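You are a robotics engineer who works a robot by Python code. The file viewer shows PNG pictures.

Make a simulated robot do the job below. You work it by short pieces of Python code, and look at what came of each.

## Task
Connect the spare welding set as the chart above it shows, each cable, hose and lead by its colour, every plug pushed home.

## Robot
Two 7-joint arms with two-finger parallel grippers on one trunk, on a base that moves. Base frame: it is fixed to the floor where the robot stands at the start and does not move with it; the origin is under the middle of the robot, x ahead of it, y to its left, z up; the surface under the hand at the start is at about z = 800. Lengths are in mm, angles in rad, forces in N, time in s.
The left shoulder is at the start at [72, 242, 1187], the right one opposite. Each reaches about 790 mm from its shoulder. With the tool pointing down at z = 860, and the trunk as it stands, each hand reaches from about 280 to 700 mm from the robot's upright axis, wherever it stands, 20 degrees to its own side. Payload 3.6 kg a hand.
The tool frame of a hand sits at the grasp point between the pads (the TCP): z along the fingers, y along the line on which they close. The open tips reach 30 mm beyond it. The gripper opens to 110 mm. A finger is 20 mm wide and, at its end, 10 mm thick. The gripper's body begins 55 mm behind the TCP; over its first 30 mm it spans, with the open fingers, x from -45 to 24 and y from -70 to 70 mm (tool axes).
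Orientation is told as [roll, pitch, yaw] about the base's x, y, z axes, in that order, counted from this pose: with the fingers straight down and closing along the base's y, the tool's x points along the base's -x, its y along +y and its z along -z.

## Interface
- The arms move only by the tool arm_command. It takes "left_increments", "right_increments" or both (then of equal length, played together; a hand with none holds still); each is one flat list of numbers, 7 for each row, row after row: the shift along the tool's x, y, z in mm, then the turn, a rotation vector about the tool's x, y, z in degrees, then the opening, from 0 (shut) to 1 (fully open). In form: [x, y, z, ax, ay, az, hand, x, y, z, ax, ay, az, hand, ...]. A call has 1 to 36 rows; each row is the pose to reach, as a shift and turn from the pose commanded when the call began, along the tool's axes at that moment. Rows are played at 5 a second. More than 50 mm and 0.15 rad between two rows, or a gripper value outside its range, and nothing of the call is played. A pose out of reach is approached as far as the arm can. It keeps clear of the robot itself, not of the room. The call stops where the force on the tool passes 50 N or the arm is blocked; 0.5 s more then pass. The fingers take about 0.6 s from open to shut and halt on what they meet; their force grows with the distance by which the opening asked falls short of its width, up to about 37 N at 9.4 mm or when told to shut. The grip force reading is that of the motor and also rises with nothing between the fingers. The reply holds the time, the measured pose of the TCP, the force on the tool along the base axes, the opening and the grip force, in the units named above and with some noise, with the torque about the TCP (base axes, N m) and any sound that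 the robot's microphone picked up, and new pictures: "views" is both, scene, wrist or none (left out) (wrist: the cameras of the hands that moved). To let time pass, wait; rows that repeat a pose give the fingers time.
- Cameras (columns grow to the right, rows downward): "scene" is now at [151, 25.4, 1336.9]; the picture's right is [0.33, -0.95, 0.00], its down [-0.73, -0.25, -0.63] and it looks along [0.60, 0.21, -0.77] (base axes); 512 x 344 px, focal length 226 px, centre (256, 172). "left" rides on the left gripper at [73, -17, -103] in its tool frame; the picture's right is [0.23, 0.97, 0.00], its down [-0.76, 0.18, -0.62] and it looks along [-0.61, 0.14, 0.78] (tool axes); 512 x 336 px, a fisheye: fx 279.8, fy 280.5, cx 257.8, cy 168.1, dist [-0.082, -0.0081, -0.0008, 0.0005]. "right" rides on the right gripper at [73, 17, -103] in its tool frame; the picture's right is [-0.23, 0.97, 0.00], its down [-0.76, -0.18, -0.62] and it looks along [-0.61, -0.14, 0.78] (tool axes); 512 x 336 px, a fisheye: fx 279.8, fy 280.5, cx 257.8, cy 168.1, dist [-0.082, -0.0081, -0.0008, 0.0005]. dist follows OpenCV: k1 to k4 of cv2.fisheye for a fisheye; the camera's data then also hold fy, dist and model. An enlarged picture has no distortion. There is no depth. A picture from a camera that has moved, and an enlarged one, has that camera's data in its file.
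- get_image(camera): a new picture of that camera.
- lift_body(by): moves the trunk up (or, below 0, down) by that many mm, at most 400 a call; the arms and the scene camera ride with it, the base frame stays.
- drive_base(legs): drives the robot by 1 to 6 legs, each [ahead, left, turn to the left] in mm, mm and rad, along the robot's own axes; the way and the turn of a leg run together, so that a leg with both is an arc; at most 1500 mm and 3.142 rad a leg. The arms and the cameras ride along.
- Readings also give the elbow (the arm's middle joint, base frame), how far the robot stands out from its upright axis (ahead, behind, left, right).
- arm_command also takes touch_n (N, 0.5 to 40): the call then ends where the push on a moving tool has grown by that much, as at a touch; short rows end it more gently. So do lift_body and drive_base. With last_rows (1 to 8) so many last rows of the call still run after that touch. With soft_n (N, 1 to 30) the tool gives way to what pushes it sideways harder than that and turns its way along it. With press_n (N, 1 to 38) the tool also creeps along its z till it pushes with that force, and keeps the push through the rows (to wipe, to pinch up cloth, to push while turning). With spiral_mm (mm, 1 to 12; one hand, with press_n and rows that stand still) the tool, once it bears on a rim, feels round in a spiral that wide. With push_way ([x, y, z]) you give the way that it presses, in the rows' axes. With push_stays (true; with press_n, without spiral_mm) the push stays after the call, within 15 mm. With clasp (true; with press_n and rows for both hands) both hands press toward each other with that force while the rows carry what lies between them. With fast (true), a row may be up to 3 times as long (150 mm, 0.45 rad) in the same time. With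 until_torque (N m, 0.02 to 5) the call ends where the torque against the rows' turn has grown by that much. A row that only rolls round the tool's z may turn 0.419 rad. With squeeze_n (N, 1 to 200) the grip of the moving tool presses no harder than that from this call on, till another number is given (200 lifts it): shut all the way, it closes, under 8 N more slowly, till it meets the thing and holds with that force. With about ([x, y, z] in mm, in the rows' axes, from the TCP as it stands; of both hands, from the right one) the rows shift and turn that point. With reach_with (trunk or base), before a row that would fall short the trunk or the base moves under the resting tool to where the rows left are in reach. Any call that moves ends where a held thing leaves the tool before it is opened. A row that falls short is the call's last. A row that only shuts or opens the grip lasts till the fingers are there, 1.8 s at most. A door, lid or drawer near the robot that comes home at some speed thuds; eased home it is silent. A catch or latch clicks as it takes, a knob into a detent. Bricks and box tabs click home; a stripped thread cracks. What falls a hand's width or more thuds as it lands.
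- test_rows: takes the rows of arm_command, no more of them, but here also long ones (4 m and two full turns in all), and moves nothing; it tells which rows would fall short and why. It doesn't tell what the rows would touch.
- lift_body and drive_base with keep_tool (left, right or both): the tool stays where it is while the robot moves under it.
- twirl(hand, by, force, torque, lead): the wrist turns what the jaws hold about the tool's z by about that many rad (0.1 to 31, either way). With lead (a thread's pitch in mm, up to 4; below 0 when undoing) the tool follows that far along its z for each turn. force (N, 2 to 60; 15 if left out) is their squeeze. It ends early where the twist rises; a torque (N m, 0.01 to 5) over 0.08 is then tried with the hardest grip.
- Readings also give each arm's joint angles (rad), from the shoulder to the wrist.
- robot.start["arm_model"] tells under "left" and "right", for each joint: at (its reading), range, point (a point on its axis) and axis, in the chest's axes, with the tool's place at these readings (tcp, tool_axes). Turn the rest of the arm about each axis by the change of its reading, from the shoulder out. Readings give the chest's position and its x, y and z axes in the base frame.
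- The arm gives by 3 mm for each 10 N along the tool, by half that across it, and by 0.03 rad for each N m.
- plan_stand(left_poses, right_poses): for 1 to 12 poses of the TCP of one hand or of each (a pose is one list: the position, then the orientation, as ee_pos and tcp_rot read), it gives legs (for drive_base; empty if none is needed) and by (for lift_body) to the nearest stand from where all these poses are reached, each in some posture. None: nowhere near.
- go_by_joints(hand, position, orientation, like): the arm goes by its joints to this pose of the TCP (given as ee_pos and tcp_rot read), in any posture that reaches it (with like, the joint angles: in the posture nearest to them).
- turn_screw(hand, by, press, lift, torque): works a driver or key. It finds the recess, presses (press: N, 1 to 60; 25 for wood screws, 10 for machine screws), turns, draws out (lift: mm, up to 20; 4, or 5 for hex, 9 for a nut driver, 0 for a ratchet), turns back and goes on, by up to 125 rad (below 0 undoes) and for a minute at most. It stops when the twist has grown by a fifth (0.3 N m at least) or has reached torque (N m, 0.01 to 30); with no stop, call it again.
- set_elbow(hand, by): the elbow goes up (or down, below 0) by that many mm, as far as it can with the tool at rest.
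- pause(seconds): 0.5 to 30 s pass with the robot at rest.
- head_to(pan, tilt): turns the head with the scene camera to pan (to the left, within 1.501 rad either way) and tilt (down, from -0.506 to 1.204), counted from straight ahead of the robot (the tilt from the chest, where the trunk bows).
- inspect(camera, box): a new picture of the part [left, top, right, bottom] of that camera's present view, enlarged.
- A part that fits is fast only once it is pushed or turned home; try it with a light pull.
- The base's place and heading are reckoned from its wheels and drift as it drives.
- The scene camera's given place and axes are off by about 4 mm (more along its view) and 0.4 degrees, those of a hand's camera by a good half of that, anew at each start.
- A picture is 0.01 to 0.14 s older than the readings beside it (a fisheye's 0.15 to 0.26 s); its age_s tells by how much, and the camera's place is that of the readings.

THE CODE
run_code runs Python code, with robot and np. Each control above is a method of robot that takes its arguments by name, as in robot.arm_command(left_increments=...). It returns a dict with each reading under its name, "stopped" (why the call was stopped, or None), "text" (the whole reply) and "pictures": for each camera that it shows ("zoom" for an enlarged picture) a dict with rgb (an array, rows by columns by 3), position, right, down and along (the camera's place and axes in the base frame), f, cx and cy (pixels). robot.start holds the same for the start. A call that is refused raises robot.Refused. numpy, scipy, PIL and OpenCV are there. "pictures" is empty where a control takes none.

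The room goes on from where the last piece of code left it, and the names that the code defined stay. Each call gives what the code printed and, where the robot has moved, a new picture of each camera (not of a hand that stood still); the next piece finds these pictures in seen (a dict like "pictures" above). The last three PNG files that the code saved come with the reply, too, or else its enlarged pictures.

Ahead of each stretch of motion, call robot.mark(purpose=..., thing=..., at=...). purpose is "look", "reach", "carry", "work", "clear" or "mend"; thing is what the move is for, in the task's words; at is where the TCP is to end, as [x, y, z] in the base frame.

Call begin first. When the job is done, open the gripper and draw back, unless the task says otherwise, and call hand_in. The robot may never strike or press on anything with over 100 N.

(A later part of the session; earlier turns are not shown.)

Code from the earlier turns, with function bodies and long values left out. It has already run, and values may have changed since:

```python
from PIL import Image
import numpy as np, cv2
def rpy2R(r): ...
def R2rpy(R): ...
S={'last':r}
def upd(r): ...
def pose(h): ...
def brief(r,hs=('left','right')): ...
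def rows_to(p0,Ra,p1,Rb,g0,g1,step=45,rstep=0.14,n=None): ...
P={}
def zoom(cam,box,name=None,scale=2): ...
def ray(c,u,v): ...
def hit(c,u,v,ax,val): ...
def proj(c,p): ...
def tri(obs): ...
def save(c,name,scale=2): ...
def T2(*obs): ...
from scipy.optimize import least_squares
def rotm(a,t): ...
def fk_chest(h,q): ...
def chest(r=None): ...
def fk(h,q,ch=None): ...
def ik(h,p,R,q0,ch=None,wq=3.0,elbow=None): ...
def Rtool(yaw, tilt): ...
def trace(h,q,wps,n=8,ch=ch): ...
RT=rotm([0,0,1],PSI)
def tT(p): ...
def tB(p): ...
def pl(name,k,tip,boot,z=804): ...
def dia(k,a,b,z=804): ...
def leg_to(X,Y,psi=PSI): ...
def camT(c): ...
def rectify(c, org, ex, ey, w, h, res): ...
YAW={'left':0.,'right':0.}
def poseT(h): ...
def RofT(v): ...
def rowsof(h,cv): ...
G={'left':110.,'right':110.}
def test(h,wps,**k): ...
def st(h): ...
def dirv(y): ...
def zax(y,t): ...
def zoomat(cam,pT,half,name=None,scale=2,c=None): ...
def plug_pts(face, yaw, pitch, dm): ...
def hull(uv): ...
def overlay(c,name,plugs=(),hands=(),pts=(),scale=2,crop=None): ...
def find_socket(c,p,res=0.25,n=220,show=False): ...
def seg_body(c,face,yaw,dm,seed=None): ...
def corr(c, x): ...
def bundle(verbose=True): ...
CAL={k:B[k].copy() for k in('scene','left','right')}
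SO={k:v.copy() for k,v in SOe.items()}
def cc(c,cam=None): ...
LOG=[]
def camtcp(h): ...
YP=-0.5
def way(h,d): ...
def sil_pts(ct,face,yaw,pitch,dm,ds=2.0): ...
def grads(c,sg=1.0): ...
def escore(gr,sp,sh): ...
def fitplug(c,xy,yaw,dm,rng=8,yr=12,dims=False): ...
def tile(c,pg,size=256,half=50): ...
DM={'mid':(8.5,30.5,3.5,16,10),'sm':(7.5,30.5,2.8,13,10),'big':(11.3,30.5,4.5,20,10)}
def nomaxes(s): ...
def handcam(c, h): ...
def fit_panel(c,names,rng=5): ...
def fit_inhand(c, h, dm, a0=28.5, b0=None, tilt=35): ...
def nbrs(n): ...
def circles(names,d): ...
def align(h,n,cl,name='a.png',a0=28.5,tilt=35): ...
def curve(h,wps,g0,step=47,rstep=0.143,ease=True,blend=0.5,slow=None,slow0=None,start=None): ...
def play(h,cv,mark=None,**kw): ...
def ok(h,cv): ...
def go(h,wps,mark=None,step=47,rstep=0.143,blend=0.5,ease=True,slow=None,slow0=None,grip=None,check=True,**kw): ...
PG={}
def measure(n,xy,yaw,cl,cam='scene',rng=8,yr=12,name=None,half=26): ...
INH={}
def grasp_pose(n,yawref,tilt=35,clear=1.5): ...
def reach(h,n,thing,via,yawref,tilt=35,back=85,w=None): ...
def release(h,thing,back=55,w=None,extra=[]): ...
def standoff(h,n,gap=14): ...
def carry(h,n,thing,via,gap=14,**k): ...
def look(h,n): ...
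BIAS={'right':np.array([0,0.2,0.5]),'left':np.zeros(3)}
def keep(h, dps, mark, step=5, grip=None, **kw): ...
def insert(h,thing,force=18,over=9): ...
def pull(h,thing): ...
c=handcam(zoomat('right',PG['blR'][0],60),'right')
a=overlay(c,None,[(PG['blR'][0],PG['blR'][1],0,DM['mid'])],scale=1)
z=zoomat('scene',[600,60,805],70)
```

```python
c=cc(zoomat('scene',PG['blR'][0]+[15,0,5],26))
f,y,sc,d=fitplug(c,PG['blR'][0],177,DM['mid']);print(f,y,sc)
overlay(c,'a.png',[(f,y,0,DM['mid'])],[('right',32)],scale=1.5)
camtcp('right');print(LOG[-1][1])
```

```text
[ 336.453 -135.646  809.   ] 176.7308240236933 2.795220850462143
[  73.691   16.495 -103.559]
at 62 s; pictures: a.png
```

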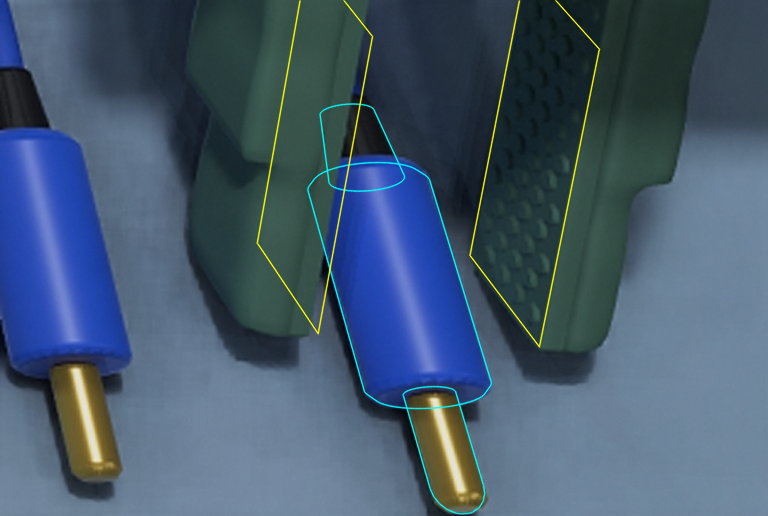

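```python
def go(h,wps,mark=None,step=47,rstep=0.143,blend=0.5,ease=True,slow=None,slow0=None,grip=None,check=True,tail=0,**kw):
    if grip is not None:
        cv=np.vstack([[*poseT(h),grip],curve(h,wps,grip,step,rstep,ease,blend,slow,slow0)])
    else: cv=curve(h,wps,G[h],step,rstep,ease,blend,slow,slow0)
    if tail: cv=np.vstack([cv]+[cv[-1:]]*tail)
    assert len(cv)<=36,len(cv)
    if check: assert ok(h,cv),'out of reach'
    return play(h,cv,mark,**kw)
def carry(h,n,thing,via,gap=14,**k):
    I=INH[h];t=np.radians(I['tilt'])
    if G[h]>0:
        I['b']=0.5*I['b']+0.5*(30*np.cos(t)+10*np.sin(t)+1.5-DM[I['cl']][0]);I['a']=0.5*I['a']+0.5*(10*np.cos(t)+30*np.sin(t)+4.1)
    r=go(h,via+[standoff(h,n,gap)],mark=('carry',thing),grip=0 if G[h]>0 else None,slow=(60,12),slow0=(40,20),tail=1,**k)
    return look(h,n)
carry('right','FEED','blue hose to Chiller FEED',[[385,-136,910,-183,35,0],[520,-115,975,-95,35,0],[640,-88,925,-3,35,0]]);
```

```text
t 68.1 right [676.6 -83.7 872.4  -0.3  35.    0.4] F [-0.  -0.2 -0.4] w 15.5 gf 36.7 q [ 1.78  0.57 -2.18  1.48 -2.4   0.82 -2.  ] el [ 388. -251. 1182.] []
panel shift [1.3 0.3 0.4] sc 41.7 | in hand lat,below,pitch [-0.2 24.  -1.7] sc 2.1 | plug yaw,pitch -0.0 -1.8 | move [-0.  -1.9  1.1] face gap 31.1
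at 68 s; pictures: scene, right, a.png
```

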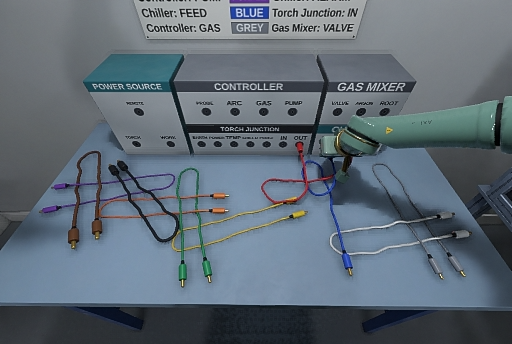

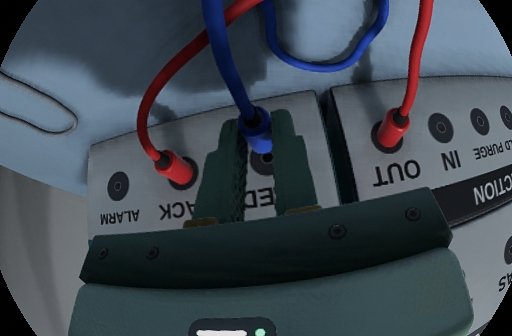

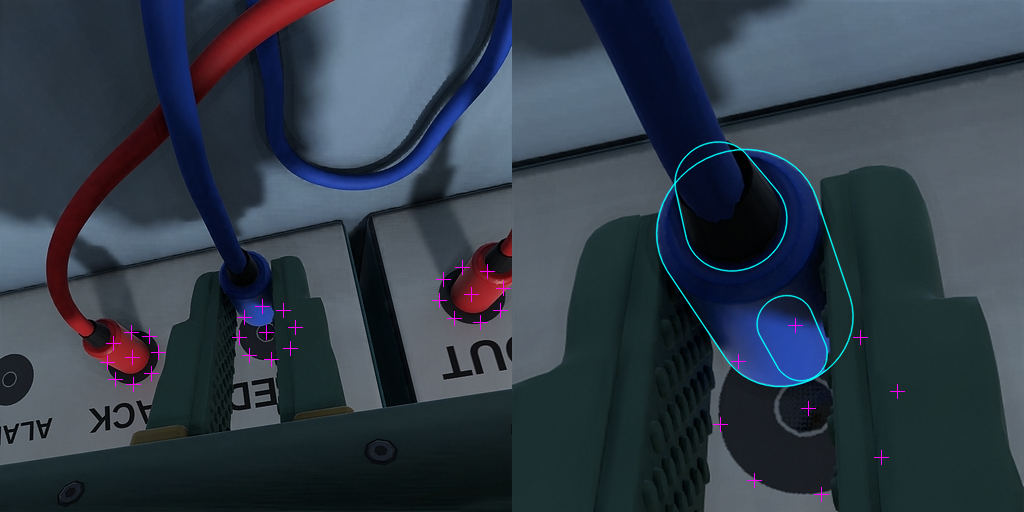

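```python
def chk(h,n,name='a.png'):
    f,y,cl=PG[n];c=handcam(zoomat(h,f,70),h);return overlay(c,name,[(f,y,0,DM[cl])],scale=1)
if insert('right','blue plug in Chiller FEED') and pull('right','blue plug'):
    release('right','blue plug in Chiller FEED')
    t=measure('blL',(345,-85),178,'mid',rng=12,name='b.png')
```

```text
t 70.9 right [707.3 -86.5 873.6  -0.4  34.4   0.2] F [-5.1 -2.   2.5] w 15.5 gf 37.1 q [ 1.75  0.51 -2.17  1.31 -2.23  0.77 -2.14] el [ 397. -230. 1174.] ['heard: snap', "stopped in row 10 (right hand): the force on the tool changed by as much as was asked; the commanded pose now lies on the row's line, as far along as the tool got"]
went 30.8 of 29.3 True
t 72.2 right [707.1 -86.4 873.2  -0.6  35.    0.1] F [ 1.8 -1.3 -0.9] w 15.5 gf 36.6 q [ 1.75  0.51 -2.17  1.32 -2.27  0.77 -2.11] el [ 395. -233. 1177.] ["stopped in row 4 (right hand): the force on the tool changed by as much as was asked; the commanded pose now lies on the row's line, as far along as the tool got"]
held moved -0.2
t 73.7 right [673.3 -85.1 918.5  -0.   35.    0.1] F [-0.5 -0.   1.2] w 27.3 gf 0.1 q [ 1.89  0.61 -2.19  1.57 -2.33  0.88 -2.06] el [ 377. -257. 1212.] []
blL [354.6 -80.4 809. ] yaw 180.2 sc 0.85
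at 74 s; pictures: scene, right, b.png
```

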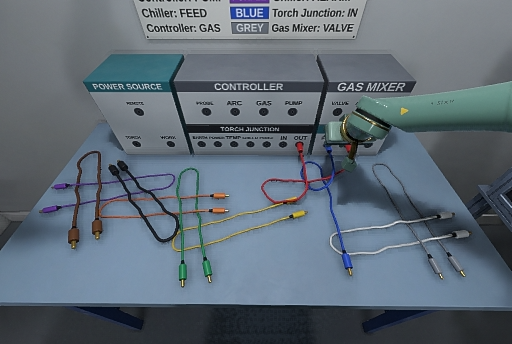

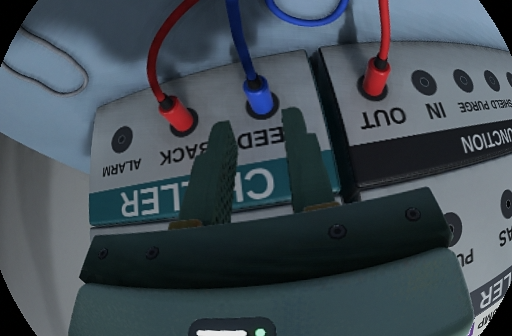

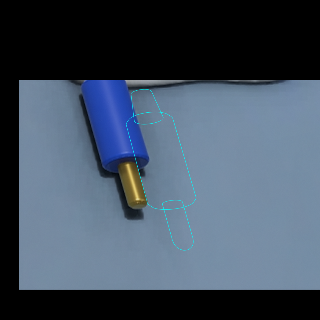

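```python
def px2T(u,v,z=809):
    c=cc(robot.get_image(camera='scene')['pictures']['scene'],'scene');return tT(hit(c,u,v,2,z))
def measure2(n,tipuv,bootuv,cl,name='b.png'):
    a=px2T(*tipuv);b=px2T(*bootuv);y=np.degrees(np.arctan2(*(a-b)[1::-1]));f=(a+b)/2+dirv(y)*12
    measure(n,f,y,cl,rng=10,yr=16,half=32);return measure(n,PG[n][0],PG[n][1],cl,rng=2,yr=4,name=name)
t=measure2('blL',(351,276),(344,251),'mid',None)
z=zoomat('scene',[420,-70,805],40)
Image.fromarray(np.hstack([t,z['rgb'][:320]])).save('a.png')
```

```text
blL [368.7 -67.2 809. ] yaw -178.2 sc 3.41
blL [368.7 -67.3 809. ] yaw -178.1 sc 3.33
at 74 s; pictures: a.png
```

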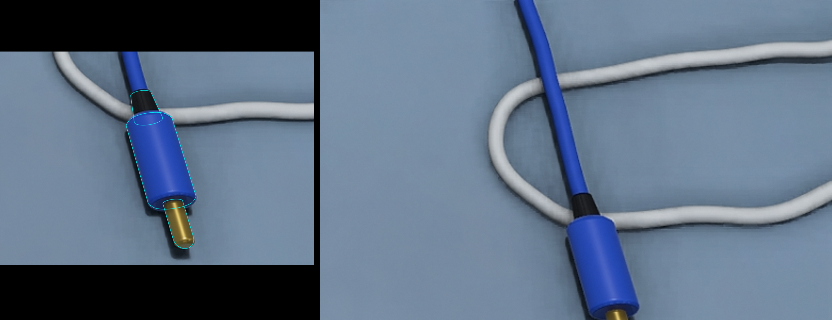

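```python
def reach(h,n,thing,via,yawref,tilt=35,back=85,w=None,tail=0):
    gp,y,w0=grasp_pose(n,yawref,tilt);w=w or w0;pre=gp-zax(y,tilt)*back
    r=go(h,via+[[*pre,y,tilt,w],[*gp,y,tilt,w]],mark=('reach',thing),slow=(70,10),tail=tail)
    v=poseT(h);f=PG[n][0];d=f-v[:3]
    INH[h]=dict(n=n,cl=PG[n][2],a=d@dirv(y),b=-d[2],tilt=tilt);print('along %.1f lat %.1f below %.1f'%(d@dirv(y),d@dirv(y+90),-d[2]))
    return r
reach('right','blL','blue hose, second plug',[[550,-75,965,-90,35,32]],-180)
a=chk('right','blL',None)
c=cc(zoomat('scene',PG['blL'][0]+[15,0,5],26));b=overlay(c,None,[(*PG['blL'][:2],0,DM['mid'])],[('right',32)],scale=1)
Image.fromarray(np.hstack([a[84:428],b])).save('a.png')
```

```text
t 79.0 right [ 398.2  -65.5  832.3 -178.4   35.     0. ] F [ 0.1 -0.  -0.9] w 31.6 gf 0.0 q [ 1.38  0.71 -1.73  1.68 -2.    1.93  0.31] el [ 352. -281. 1093.] []
along 29.6 lat 0.8 below 23.3
at 79 s; pictures: scene, right, a.png
```

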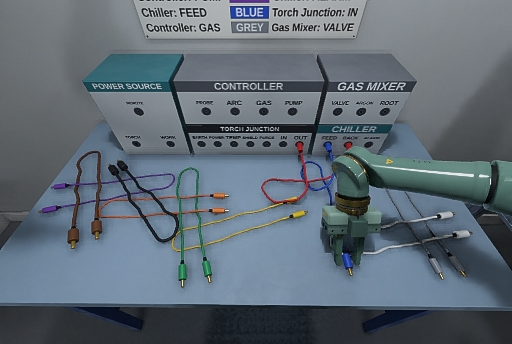

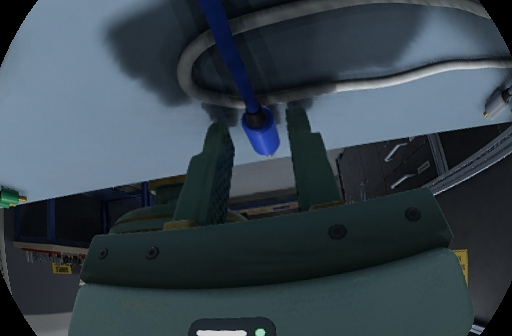

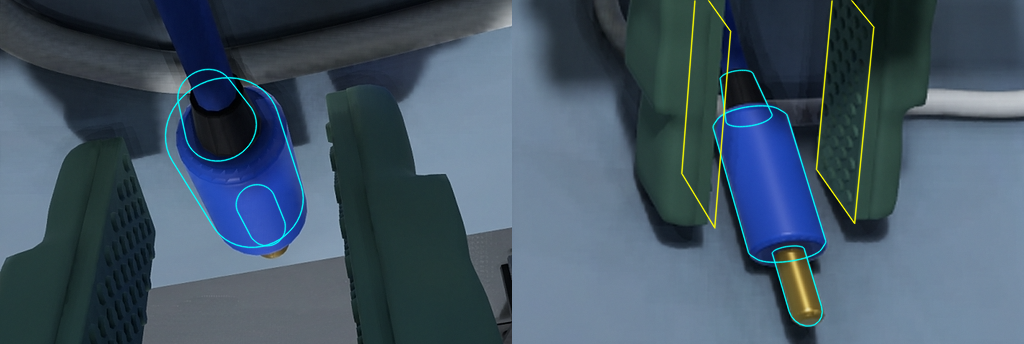

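```python
carry('right','IN','blue hose to Torch Junction IN',[[415,-65,915,-178,35,0],[540,-25,975,-95,35,0],[645,50,930,-3,35,0]]);
```

```text
t 85.1 right [681.4  55.4 872.1  -0.4  35.   -0.2] F [-0.3 -0.1  1.1] w 15.4 gf 37.2 q [ 1.72  0.22 -2.13  1.31 -2.39  0.99 -1.92] el [ 419. -147. 1169.] []
panel shift [ 2.1 -1.1  0.4] sc 46.6 | in hand lat,below,pitch [ 0.  20.9  2.4] sc 1.9 | plug yaw,pitch -0.6 2.4 | move [-0.  -0.8 -2.4] face gap 29.0
at 85 s; pictures: scene, right, a.png
```

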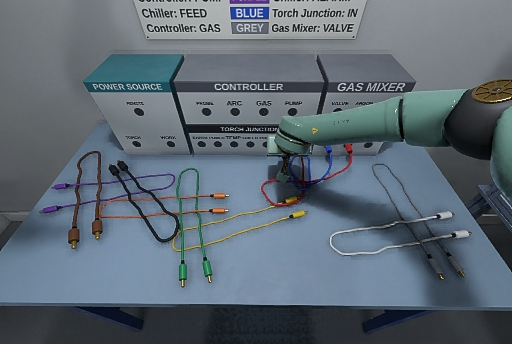

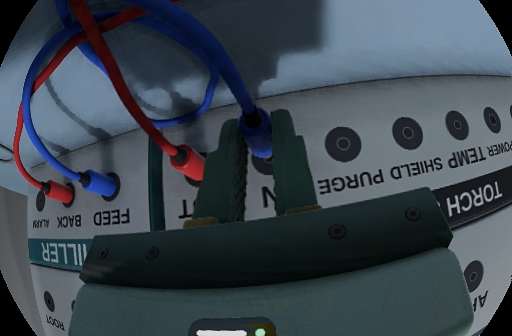

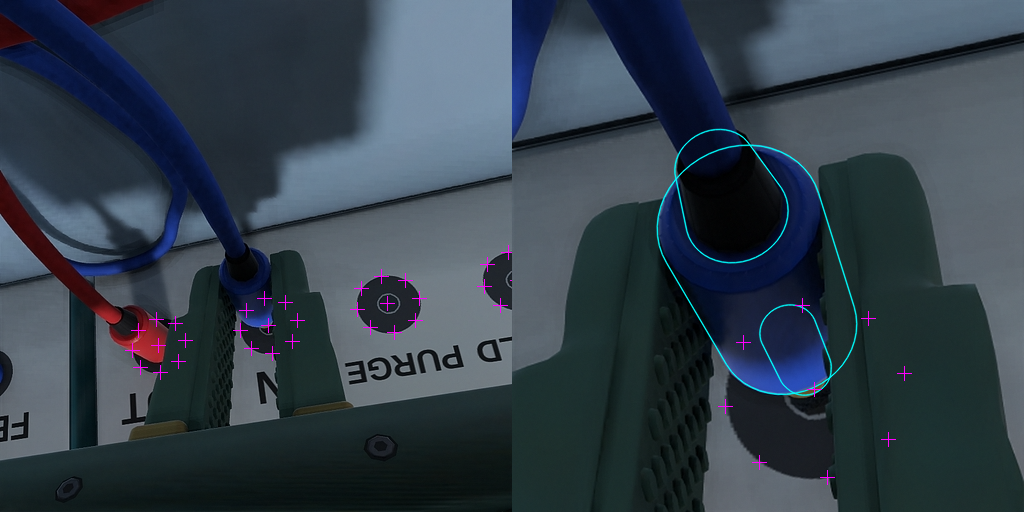

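```python
PREF={'right':-1.8,'left':-1.8}
def insert(h,thing,force=18,over=9):
    I=INH[h];e=I['e']+BIAS[h];d=dirv(YP);v=poseT(h);g=I['gap']-1.8;pg=I['pg']
    dp=pg[2]-PREF[h];dy=(pg[1]-YP+180)%360-180
    dp=dp if abs(dp)>1.2 else 0;dy=dy if abs(dy)>1.0 else 0
    v1=v.copy();v1[4]-=dp;v1[3]-=dy
    tipc=pg[0]+(dirv(pg[1])*np.cos(np.radians(pg[2]))+[0,0,np.sin(np.radians(pg[2]))])*DM[I['cl']][3]*0.6
    Q=RT.T@RofT(v1)@RofT(v).T@RT;v1[:3]=tipc+e+Q@(v[:3]-tipc)
    x0=v1[0];cv=[]
    for s in(0.5,1):
        w=v+(v1-v)*s;w[:3]+=d*5*s;cv.append([*w,0])
    n=int(np.ceil((g+over-5)/4.5))
    for i in range(n):
        w=v1.copy();w[:3]+=d*(5+(g+over-5)*(i+1)/n);cv.append([*w,0])
    r=play(h,np.array(cv),('work',thing+' pushed home'),touch_n=force)
    x1=poseT(h)[0];print('went %.1f of %.1f'%(x1-x0,g),'snap' in r['text']);I['xhome']=x1;I['xgoal']=x0+g
    return 'snap' in r['text'] and x1-x0>g-3
if insert('right','blue plug in Torch Junction IN') and pull('right','blue plug'):
    release('right','blue plug in Torch Junction IN')
    t1=measure('grL',(346.5,301.1),-166,'mid');t2=measure('grR',(354.5,245.8),-158.8,'mid');t3=measure('orF',(567.7,229.9),-91,'sm')
    Image.fromarray(np.hstack([t1,t2,t3])).save('a.png')
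```

```text
t 87.6 right [707.2  55.6 873.1  -0.3  30.1  -0.5] F [-6.6 -2.5  2.4] w 15.4 gf 37.3 q [ 1.69  0.15 -2.08  1.06 -2.14  0.98 -2.21] el [ 423. -123. 1160.] ['heard: snap', "stopped in row 9 (right hand): the force on the tool changed by as much as was asked; the commanded pose now lies on the row's line, as far along as the tool got"]
went 24.2 of 27.2 True
t 88.8 right [706.9  55.4 872.8  -0.4  30.7   0.1] F [ 1.7  0.3 -1.5] w 15.4 gf 36.5 q [ 1.69  0.16 -2.08  1.09 -2.16  0.96 -2.18] el [ 420. -128. 1158.] ["stopped in row 3 (right hand): the force on the tool changed by as much as was asked; the commanded pose now lies on the row's line, as far along as the tool got"]
held moved -0.2
t 90.3 right [678.7  54.1 920.   -0.6  30.8   0.1] F [-0.5 -0.   0.1] w 27.2 gf 0.0 q [ 1.83  0.25 -2.1   1.34 -2.2   1.06 -2.08] el [ 419. -152. 1204.] []
grL [345.1 301.6 809. ] yaw -167.3 sc 2.91
grR [354.8 246.4 809. ] yaw -159.5 sc 2.89
orF [567.9 230.7 808. ] yaw -91.3 sc 3.48
at 90 s; pictures: scene, right, a.png
```

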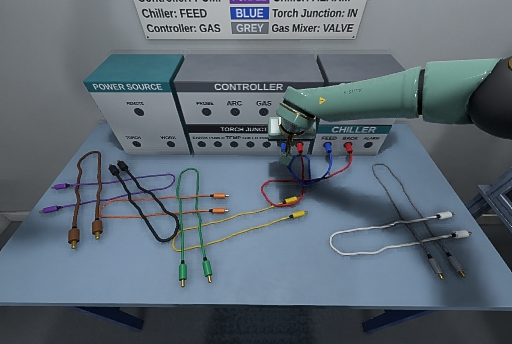

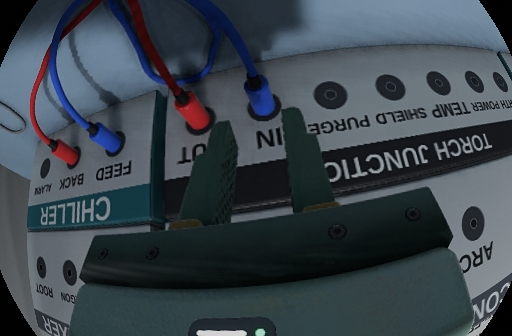

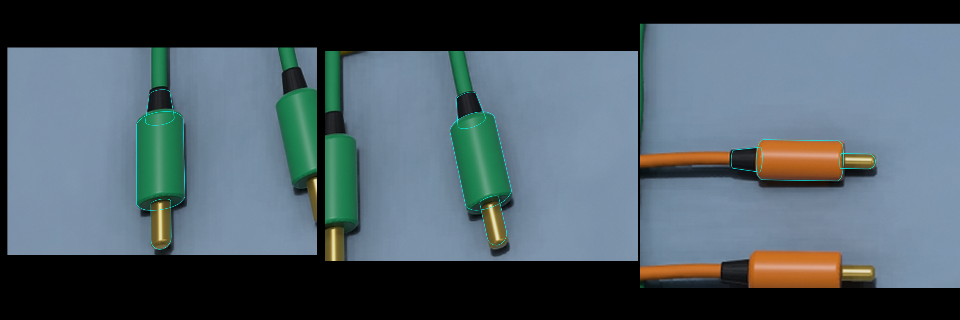

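```python
SEAT={'BACK':'mid','OUT':'mid','FEED':'mid','IN':'mid'}
def depth(cam,n,half=45,c=None):
    dm=DM[SEAT[n]];c=c or zoomat(cam,SO[n]-[15,0,0],half if cam!='scene' else 22);c=cc(c) if cam=='scene' else handcam(c,cam)
    ct=camT(c);gr=grads(c,1.2)
    g=cv2.GaussianBlur(np.log(c['rgb'].astype(np.float32).mean(2)+8),(0,0),1.0);gx=cv2.Sobel(g,cv2.CV_32F,1,0)/8;gy=cv2.Sobel(g,cv2.CV_32F,0,1)/8
    t=np.linspace(0,2*np.pi,72,endpoint=False);C=np.stack([0*t,np.cos(t),np.sin(t)],1);base=SO[n]+C*12.9
    nn=proj(ct,SO[n]+C*13.9)-proj(ct,base);nn/=np.linalg.norm(nn,axis=1)[:,None]
    def sc(d):
        uv=(proj(ct,base+[0,*d])-.5).astype(np.float32)
        a=cv2.remap(gx,uv[None,:,0],uv[None,:,1],cv2.INTER_LINEAR)[0];b=cv2.remap(gy,uv[None,:,0],uv[None,:,1],cv2.INTER_LINEAR)[0]
        return np.maximum(a*nn[:,0]+b*nn[:,1]-0.7*np.abs(a*nn[:,1]-b*nn[:,0]),0).sum()
    gg=np.arange(-5,5.1,.25);_,dy,dz=max((sc((y,z)),y,z) for y in gg for z in gg);s=SO[n]+[0,dy,dz]
    dm2=(*dm[:3],0.1+dm[2],dm[4])
    sc2=[(escore(gr,sil_pts(ct,s-dirv(YP)*x,YP,0,dm2),np.zeros((1,2)))[0],x) for x in np.arange(-3,10,.25)]
    b,x=max(sc2);print(n,'gap %.2f sc %.1f shift %.1f %.1f'%(x,b,dy,dz))
    return tile(c,(s-dirv(YP)*x,YP,0,dm2),size=256,half=35)
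Image.fromarray(np.vstack([np.hstack([depth('right',n) for n in('IN','OUT','FEED','BACK')])])).save('a.png')
```

```text
IN gap 0.00 sc 2.3 shift -0.8 1.2
OUT gap 0.75 sc 3.0 shift -1.0 1.0
FEED gap 0.00 sc 2.6 shift -1.2 0.8
BACK gap 0.50 sc 3.2 shift -1.2 0.5
at 90 s; pictures: a.png
```

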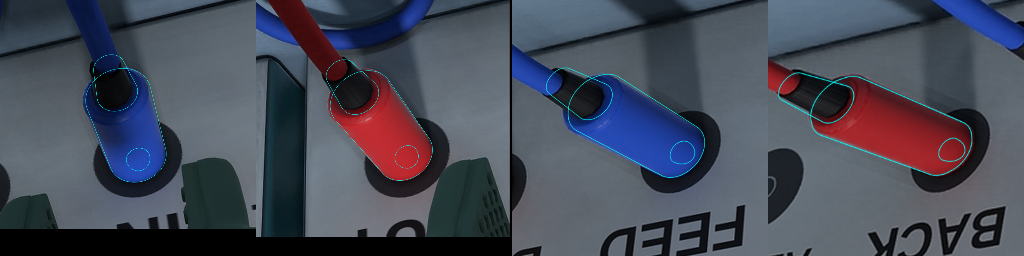

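```python
def play2(cvs,mark,main,**kw):
    n=max(len(c) for c in cvs.values());cvs={h:np.vstack([c]+[c[-1:]]*(n-len(c))) for h,c in cvs.items()}
    assert n<=36,n
    args={h+'_increments':rowsof(h,c) for h,c in cvs.items()}
    t=robot.test_rows(**args)['text'];assert 'every row is in reach' in t,t
    robot.mark(purpose=mark[0],thing=mark[1],at=[round(float(x),1) for x in tB(cvs[main][-1][:3])])
    r=upd(robot.arm_command(**args,**kw))
    for h,c in cvs.items(): G[h]=c[-1][6];YAW[h]=c[-1][3];st(h)
    return r
def reach(h,n,thing,via,yawref,tilt=35,back=85,w=None,tail=0,other=None,delay=0):
    gp,y,w0=grasp_pose(n,yawref,tilt);w=w or w0;pre=gp-zax(y,tilt)*back
    cv=curve(h,via+[[*pre,y,tilt,w],[*gp,y,tilt,w]],G[h],slow=(70,10));cvs={h:np.vstack([[*poseT(h),G[h]]]*delay+[cv]+[cv[-1:]]*tail)}
    if other is not None:
        o='left' if h=='right' else 'right';cvs[o]=curve(o,other,G[o])
    r=play2(cvs,('reach',thing),h)
    v=poseT(h);f=PG[n][0];d=f-v[:3]
    INH[h]=dict(n=n,cl=PG[n][2],a=d@dirv(y),b=-d[2],tilt=tilt);print('along %.1f lat %.1f below %.1f'%(d@dirv(y),d@dirv(y+90),-d[2]))
    return r
def chk2(h,n,name='a.png'):
    a=chk(h,n,None);f,y,cl=PG[n]
    c=cc(zoomat('scene',f-dirv(y)*15+[0,0,5],26));b=overlay(c,None,[(f,y,0,DM[cl])],[(h,S['last'][h+'_grip_width'])],scale=1)
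    Image.fromarray(np.hstack([a[84:428],b])).save(name)
print(poseT('left'))
reach('left','grL','green hose, first plug',[[440,390,1030,-110,25,50]],-167,tail=1,other=[[600,20,965,-10,33,32],[500,-130,985,-60,35,32]])
f,y,cl=PG['grL'];c=handcam(zoomat('left',f,70),'left');P['lg1']=c
overlay(c,'b.png',[(f,y,0,DM[cl])],[('left',S['last']['left_grip_width'])],scale=1.5)
chk2('left','grL')
```

```text
[ 451.915  547.826 1193.6      0.068   -0.115    0.057]
t 95.6 left [ 374.4  307.2  831.5 -167.1   35.1    0. ] F [ 0.5  0.1 -0.3] w 32.2 gf 0.0 q [ 1.37  0.71 -1.76  1.78  2.33 -1.69 -1.41] el [ 349.  566. 1093.] []
t 95.6 right [ 501.1 -128.4  984.8  -60.1   35.    -0.2] F [-0.4  0.1 -0.4] w 31.3 gf 0.0 q [ 2.2   0.62 -2.3   2.12 -2.4   1.79 -1.2 ] el [ 357. -262. 1290.] []
along 29.8 lat -1.0 below 22.5
at 96 s; pictures: scene, right, left, b.png, a.png
```

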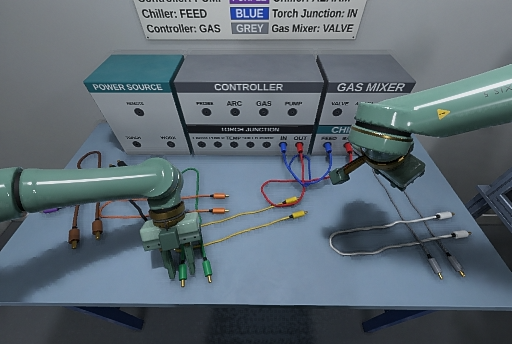

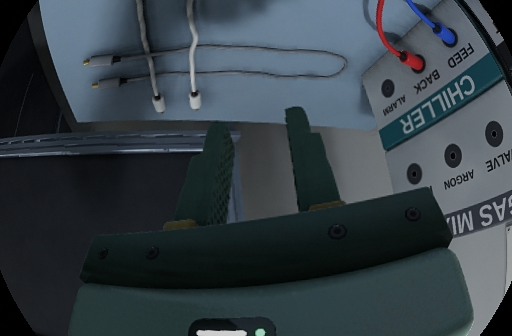

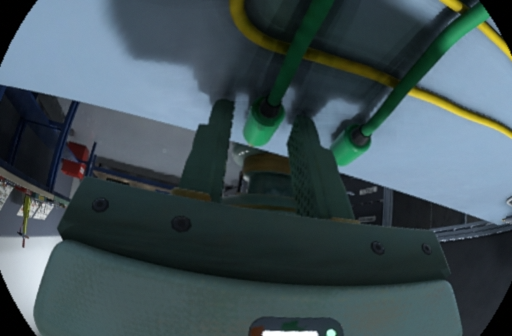

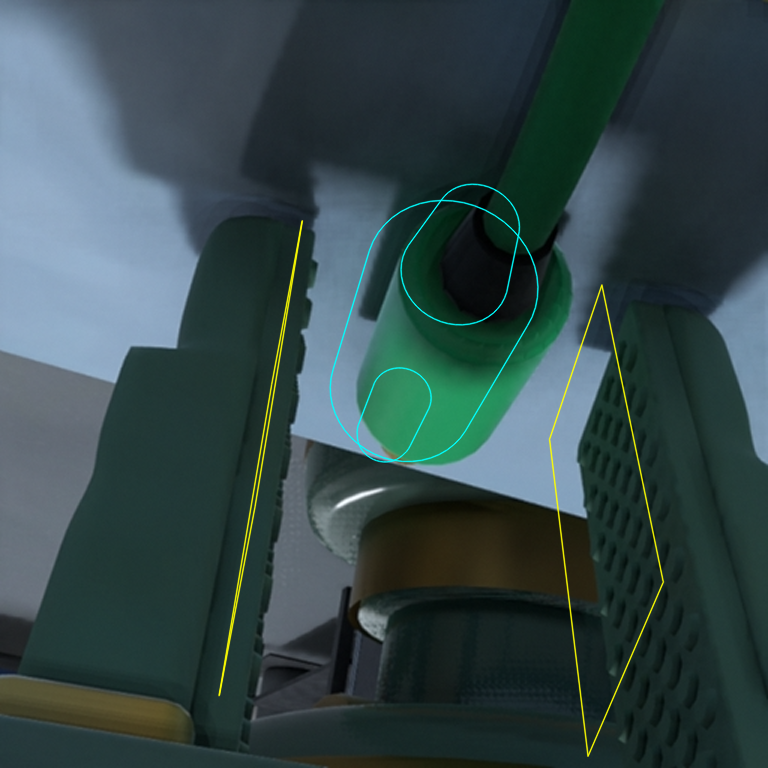

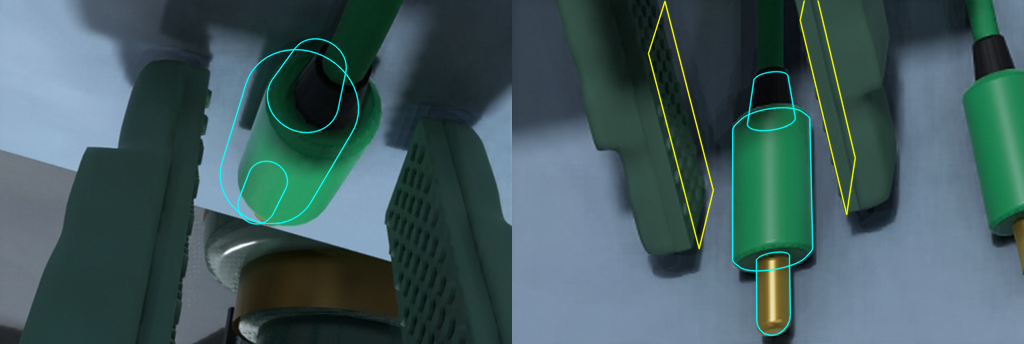

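```python
c=P['lg1'];p,rp=c['tcp']['left'];R=rpy2R(rp)
q=np.array([[10,-16.9,30],[10,16.9,30]])@R.T+p;obs=np.array([[313,226],[635,305]])/1.5
far=np.array(c['position'])+np.array([c['along']*550+c['right']*a+c['down']*b for a,b in((-250,0),(250,0),(0,150),(0,-150))])
def f(x):
    d=corr(c,x);return np.concatenate([((proj(d,q)-obs)*148/c['f']/0.3).ravel(),((proj(d,far)-proj(c,far))*550/c['f']/1.2).ravel(),x/np.array([2,2,1,4,4,3])])
s=least_squares(f,np.zeros(6));print(s.x,s.fun[:4]);CAL['left']=CAL['left']+s.x;print(CAL['left'])
carry('left','SHIELD','green hose to Torch Junction SHIELD',[[395,310,935,-167,35,0],[530,255,1020,-90,35,0],[650,170,975,-3,35,0]]);
```

```text
[-2.794 -1.868  0.745 -2.915  4.118 -1.075] [ 0.931  1.756 -1.421 -2.132]
[-3.027 -1.379 -0.421 -3.677  3.266 -0.479]
t 101.6 left [679.6 159.4 873.7  -0.7  35.1   0.1] F [-0.2  0.7 -0.3] w 15.4 gf 36.8 q [ 1.68  0.06 -2.06  1.17  1.32 -1.06  1.74] el [ 422.  372. 1153.] []
panel shift [-2.   0.2  2. ] sc 67.1 | in hand lat,below,pitch [ 0.1 23.8  0.1] sc 1.8 | plug yaw,pitch -0.6 0.2 | move [0.  0.6 0.8] face gap 27.4
at 102 s; pictures: scene, left, a.png
```

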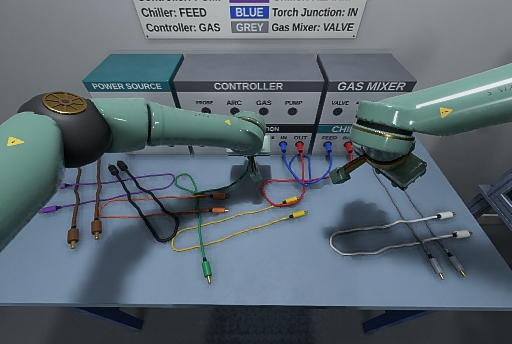

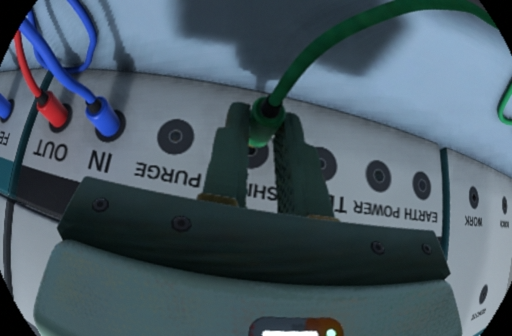

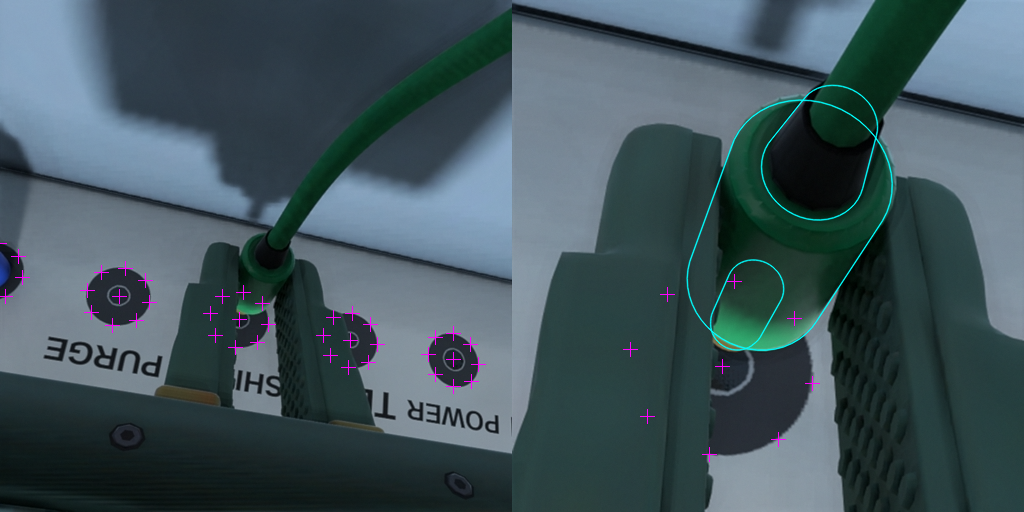

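```python
CAL['left'][2]+=3.6;BIAS['left']=np.array([0,0,0.3])
look('left','SHIELD')
e=INH['left']['e']
assert np.linalg.norm(e)<2.5
if insert('left','green plug in Torch Junction SHIELD') and pull('left','green plug'):
    look('left','SHIELD')
```

```text
panel shift [1.3 0.7 1. ] sc 67.5 | in hand lat,below,pitch [-0.1 23.5 -1.4] sc 1.7 | plug yaw,pitch -0.6 -1.3 | move [ 0.   1.3 -0.2] face gap 30.7
t 104.3 left [708.6 159.1 874.1  -0.8  34.5   0. ] F [-2.3  0.4  0.7] w 15.4 gf 37.1 q [ 1.63  0.   -2.03  0.95  1.4  -1.    1.54] el [ 419.  357. 1143.] ['heard: snap', "stopped in row 10 (left hand): the force on the tool changed by as much as was asked; the commanded pose now lies on the row's line, as far along as the tool got"]
went 28.9 of 28.9 True
t 105.5 left [708.4 159.4 873.7  -0.8  35.1  -0.2] F [ 1.5 -3.  -1.4] w 15.4 gf 36.6 q [ 1.63  0.01 -2.03  0.97  1.38 -1.    1.56] el [ 421.  359. 1141.] ["stopped in row 3 (left hand): the force on the tool changed by as much as was asked; the commanded pose now lies on the row's line, as far along as the tool got"]
held moved -0.2
panel shift [ 1.4 -0.3  0.9] sc 58.4 | in hand lat,below,pitch [ 0.2 23.4  0.2] sc 1.8 | plug yaw,pitch -1.0 0.3 | move [ 0.   0.2 -0.7] face gap 2.0
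at 106 s; pictures: scene, left, a.png
```

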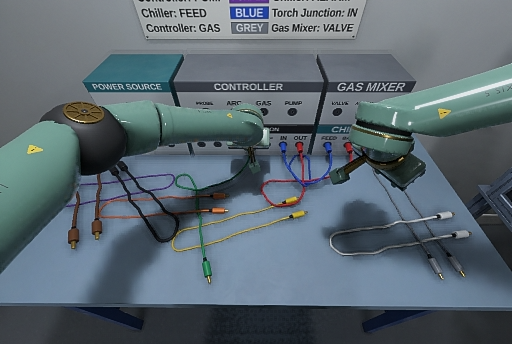

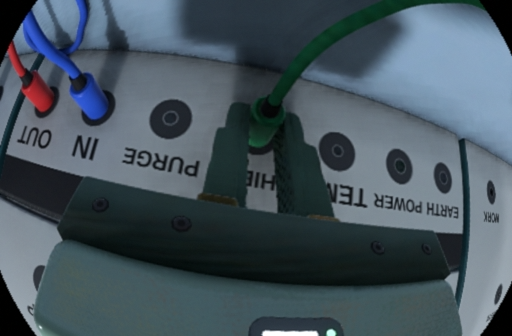

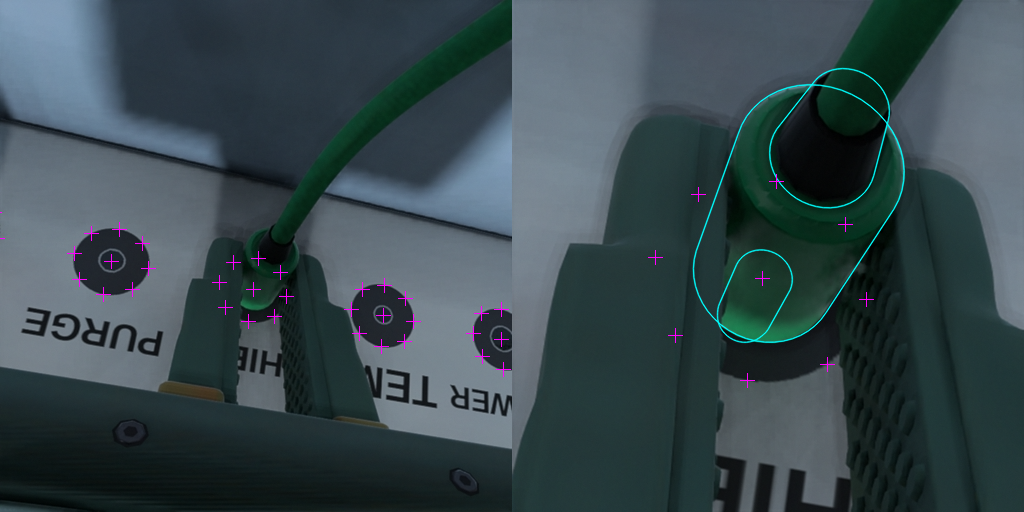

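```python
BIAS['left']=np.array([0,-0.2,0.6]);PREF['left']=-0.6;SEAT['SHIELD']='mid'
release('left','green plug in Torch Junction SHIELD')
t=measure('orF',(567.9,230.7),-91,'sm')
z=zoomat('scene',[570,260,805],55,'a.png')
```

```text
t 106.9 left [675.1 159.8 918.3  -0.7  35.4   0.2] F [-0.  -0.7  0.3] w 27.4 gf 0.1 q [ 1.76  0.1  -2.02  1.27  1.39 -1.14  1.76] el [ 421.  389. 1182.] []
orF [568.  230.6 808. ] yaw -91.2 sc 2.46
at 107 s; pictures: scene, left, a.png
```

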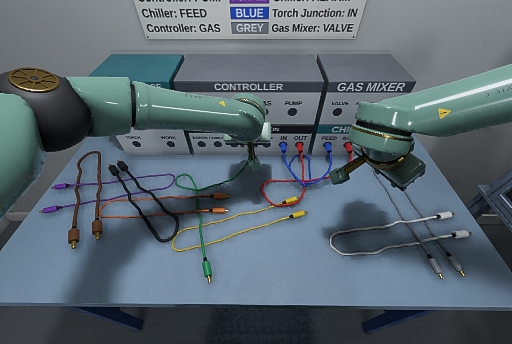

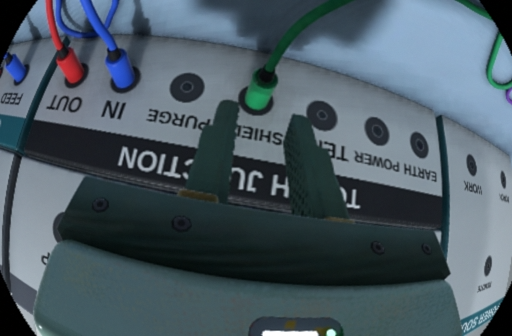

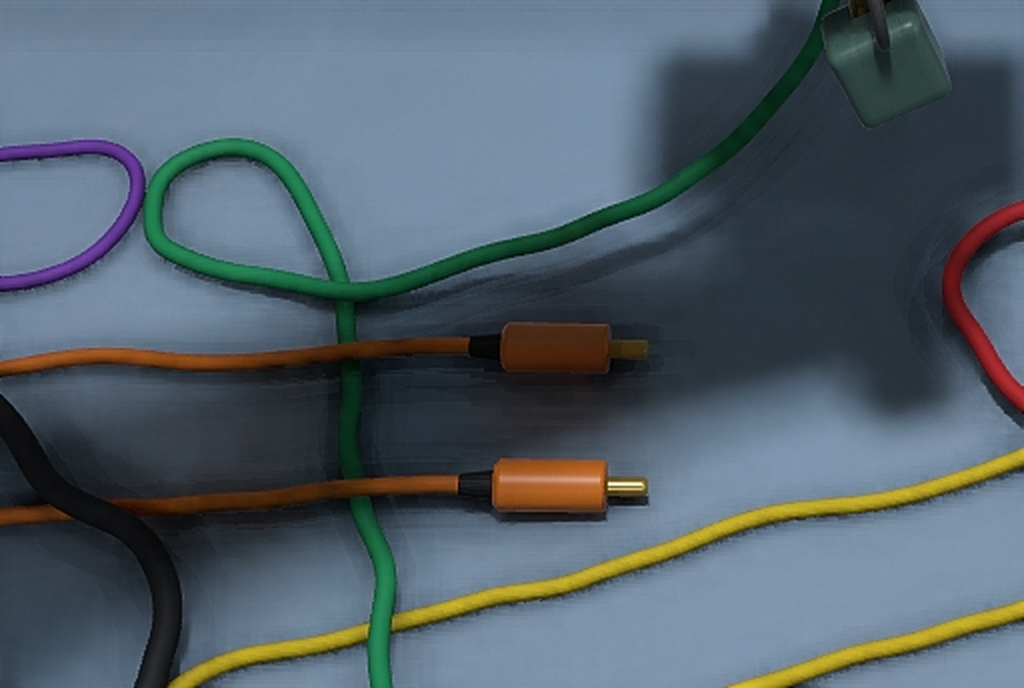

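```python
reach('left','orF','orange lead, first plug',[[610,250,945,-55,35,30]],-91)
chk2('left','orF')
```

```text
t 110.4 left [569.4 260.8 832.2 -90.7  35.2  -0.4] F [-0.8  0.2 -0.1] w 29.9 gf 0.1 q [ 1.43  0.62 -1.74  1.37  2.24 -0.96 -0.86] el [ 366.  543. 1099.] []
along 30.2 lat -0.8 below 24.2
at 110 s; pictures: scene, left, a.png
```

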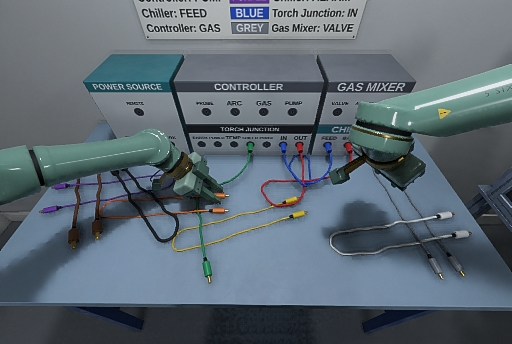

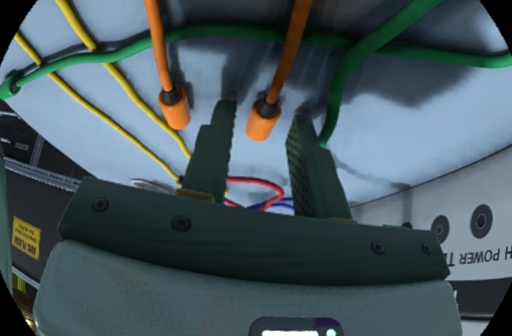

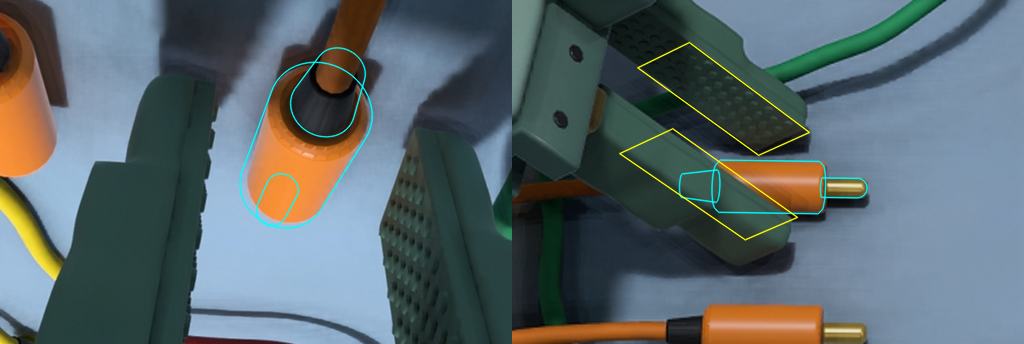

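```python
carry('left','TEMP','orange lead to Torch Junction TEMP',[[572,258,895,-85,35,0],[645,220,905,-5,35,0]]);
```

```text
t 114.0 left [683.2 212.6 874.8  -0.7  35.1   0.3] F [-0.5 -0.9  0.2] w 13.4 gf 37.1 q [ 1.66  0.22 -2.    1.27  1.25 -1.07  1.69] el [ 418.  424. 1151.] []
panel shift [1.7 1.  0.3] sc 59.9 | in hand lat,below,pitch [-0.2 25.6 -3.7] sc 1.8 | plug yaw,pitch -0.6 -3.6 | move [0.  0.7 0.4] face gap 27.8
at 114 s; pictures: scene, left, a.png
```

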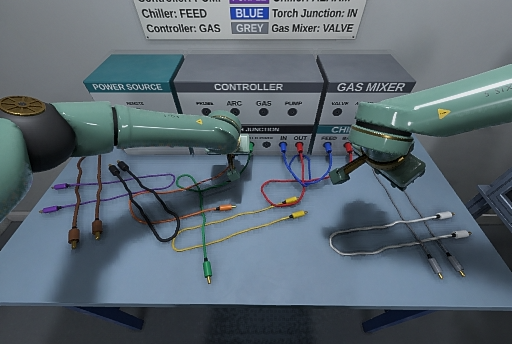

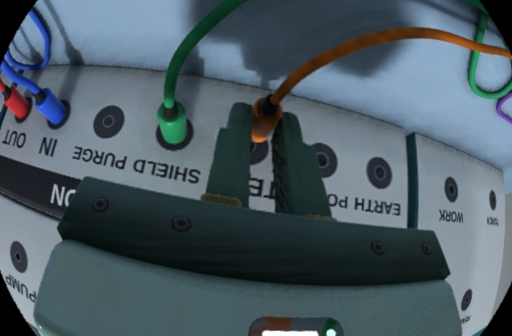

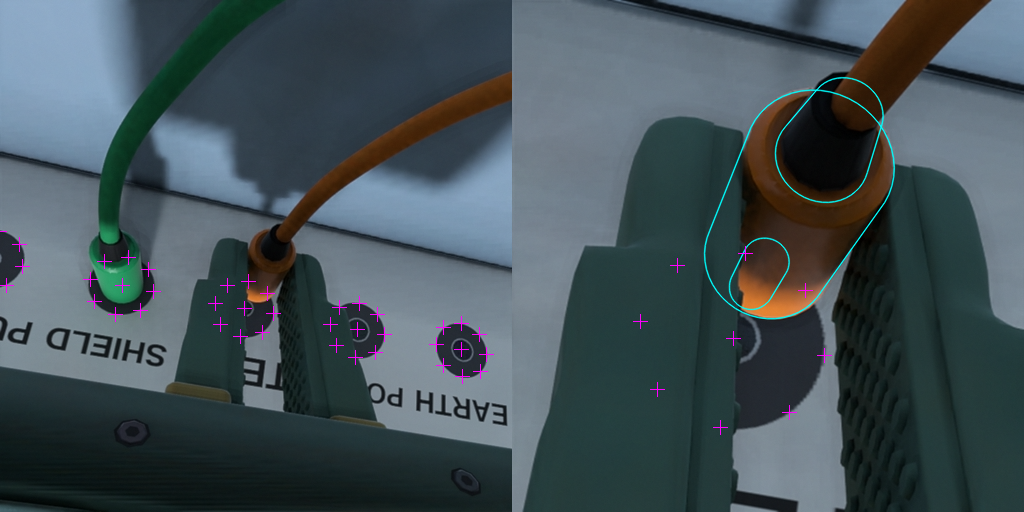

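```python
PREF['left']=-1.4
if insert('left','orange plug in Torch Junction TEMP') and pull('left','orange plug'):
    SEAT['TEMP']='sm'
    release('left','orange plug in Torch Junction TEMP')
    z=zoomat('scene',[660,560,805],45,'a.png')
```

```text
t 116.4 left [706.1 210.9 874.   -0.8  37.   -0. ] F [-2.9  1.6  2.2] w 13.4 gf 36.7 q [ 1.62  0.18 -1.98  1.15  1.23 -1.01  1.61] el [ 418.  415. 1145.] ['heard: snap', "stopped in row 9 (left hand): the force on the tool changed by as much as was asked; the commanded pose now lies on the row's line, as far along as the tool got"]
went 23.9 of 26.0 True
t 117.6 left [705.7 211.  873.6  -0.7  37.6  -0.3] F [ 1.8 -2.7 -1.4] w 13.4 gf 36.7 q [ 1.62  0.19 -1.98  1.17  1.2  -1.01  1.64] el [ 418.  415. 1146.] ["stopped in row 3 (left hand): the force on the tool changed by as much as was asked; the commanded pose now lies on the row's line, as far along as the tool got"]
held moved -0.4
t 119.0 left [671.8 211.5 916.5  -0.5  37.5   0.1] F [-0.3  0.4  0.5] w 25.6 gf 0.1 q [ 1.72  0.28 -1.96  1.42  1.24 -1.18  1.78] el [ 419.  444. 1174.] []
at 119 s; pictures: scene, left, a.png
```

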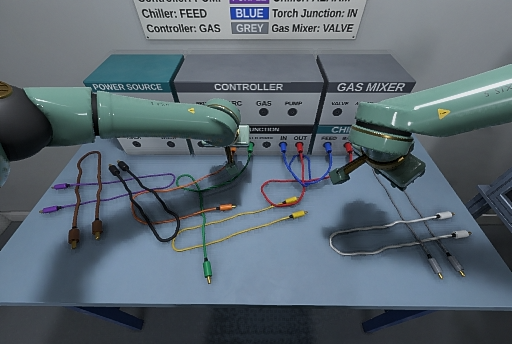

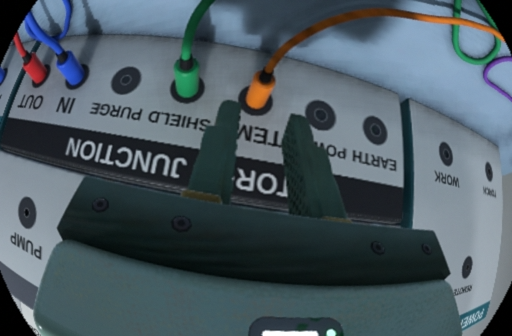

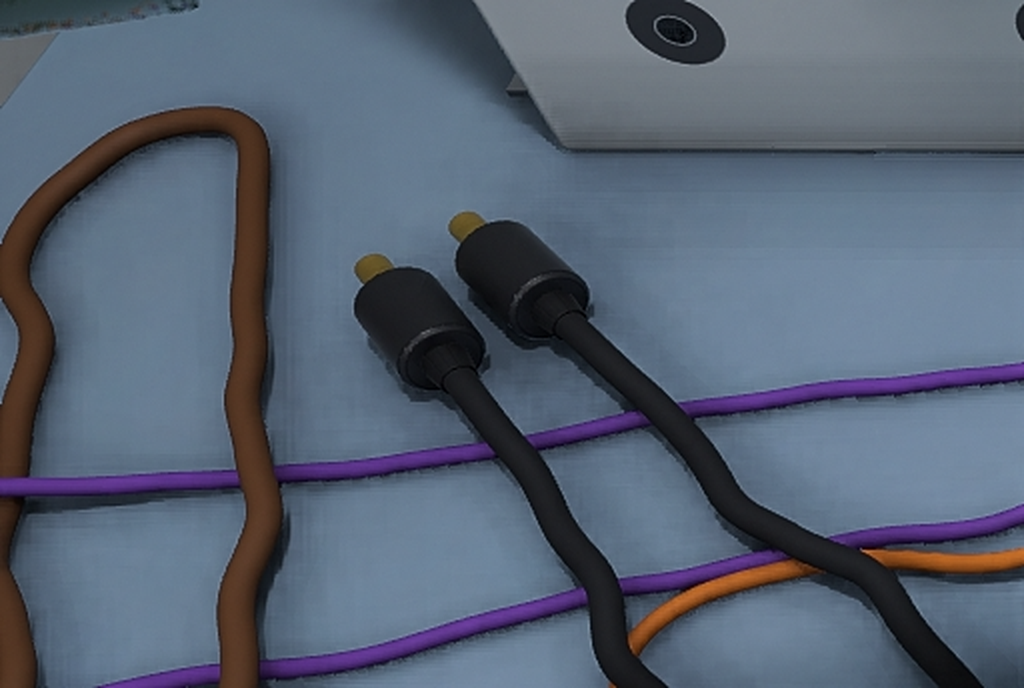

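```python
depth('left','TEMP');depth('left','SHIELD')
t1=measure('bkR',(692.5,574.3),44.3,'big',rng=4,yr=6);t2=measure('bkL',(674,594),44.3,'big',rng=4,yr=6)
c=cc(z);top=rectify(camT(c),[655,565,805],[0,-1,0],[-1,0,0],640,640,0.3)
Image.fromarray(np.hstack([np.vstack([t1,t2]),top])).save('a.png')
d=PG['bkL'][0]-PG['bkR'][0];print(d@dirv(PG['bkR'][1]),d@dirv(PG['bkR'][1]+90))
for n,(u,v) in dict(pscorner=(565,148),brown1=(250,300),brown2=(245,400),bl_boot=(460,380),bl_c=(510,450),br_boot=(568,322),br_c=(655,405),purple=(575,432)).items(): print(n,tT(hit(c,u/2,v/2,2,800.5 if n=='pscorner' else 806)))
```

```text
TEMP gap 1.25 sc 3.4 shift -0.2 5.0
SHIELD gap 0.75 sc 2.7 shift -1.0 5.0
bkR [691.2 573.4 811.8] yaw 48.4 sc 2.25
bkL [674.  593.7 811.8] yaw 44.1 sc 2.40
3.7393479771400076 26.30957054947142
pscorner [745.385 578.847 800.5  ]
brown1 [679.375 639.81  806.   ]
brown2 [642.782 624.36  806.   ]
bl_boot [649.678 568.904 806.   ]
bl_c [625.138 545.651 806.   ]
br_boot [670.749 547.413 806.   ]
br_c [640.601 512.54  806.   ]
purple [631.262 530.646 806.   ]
at 119 s; pictures: a.png
```

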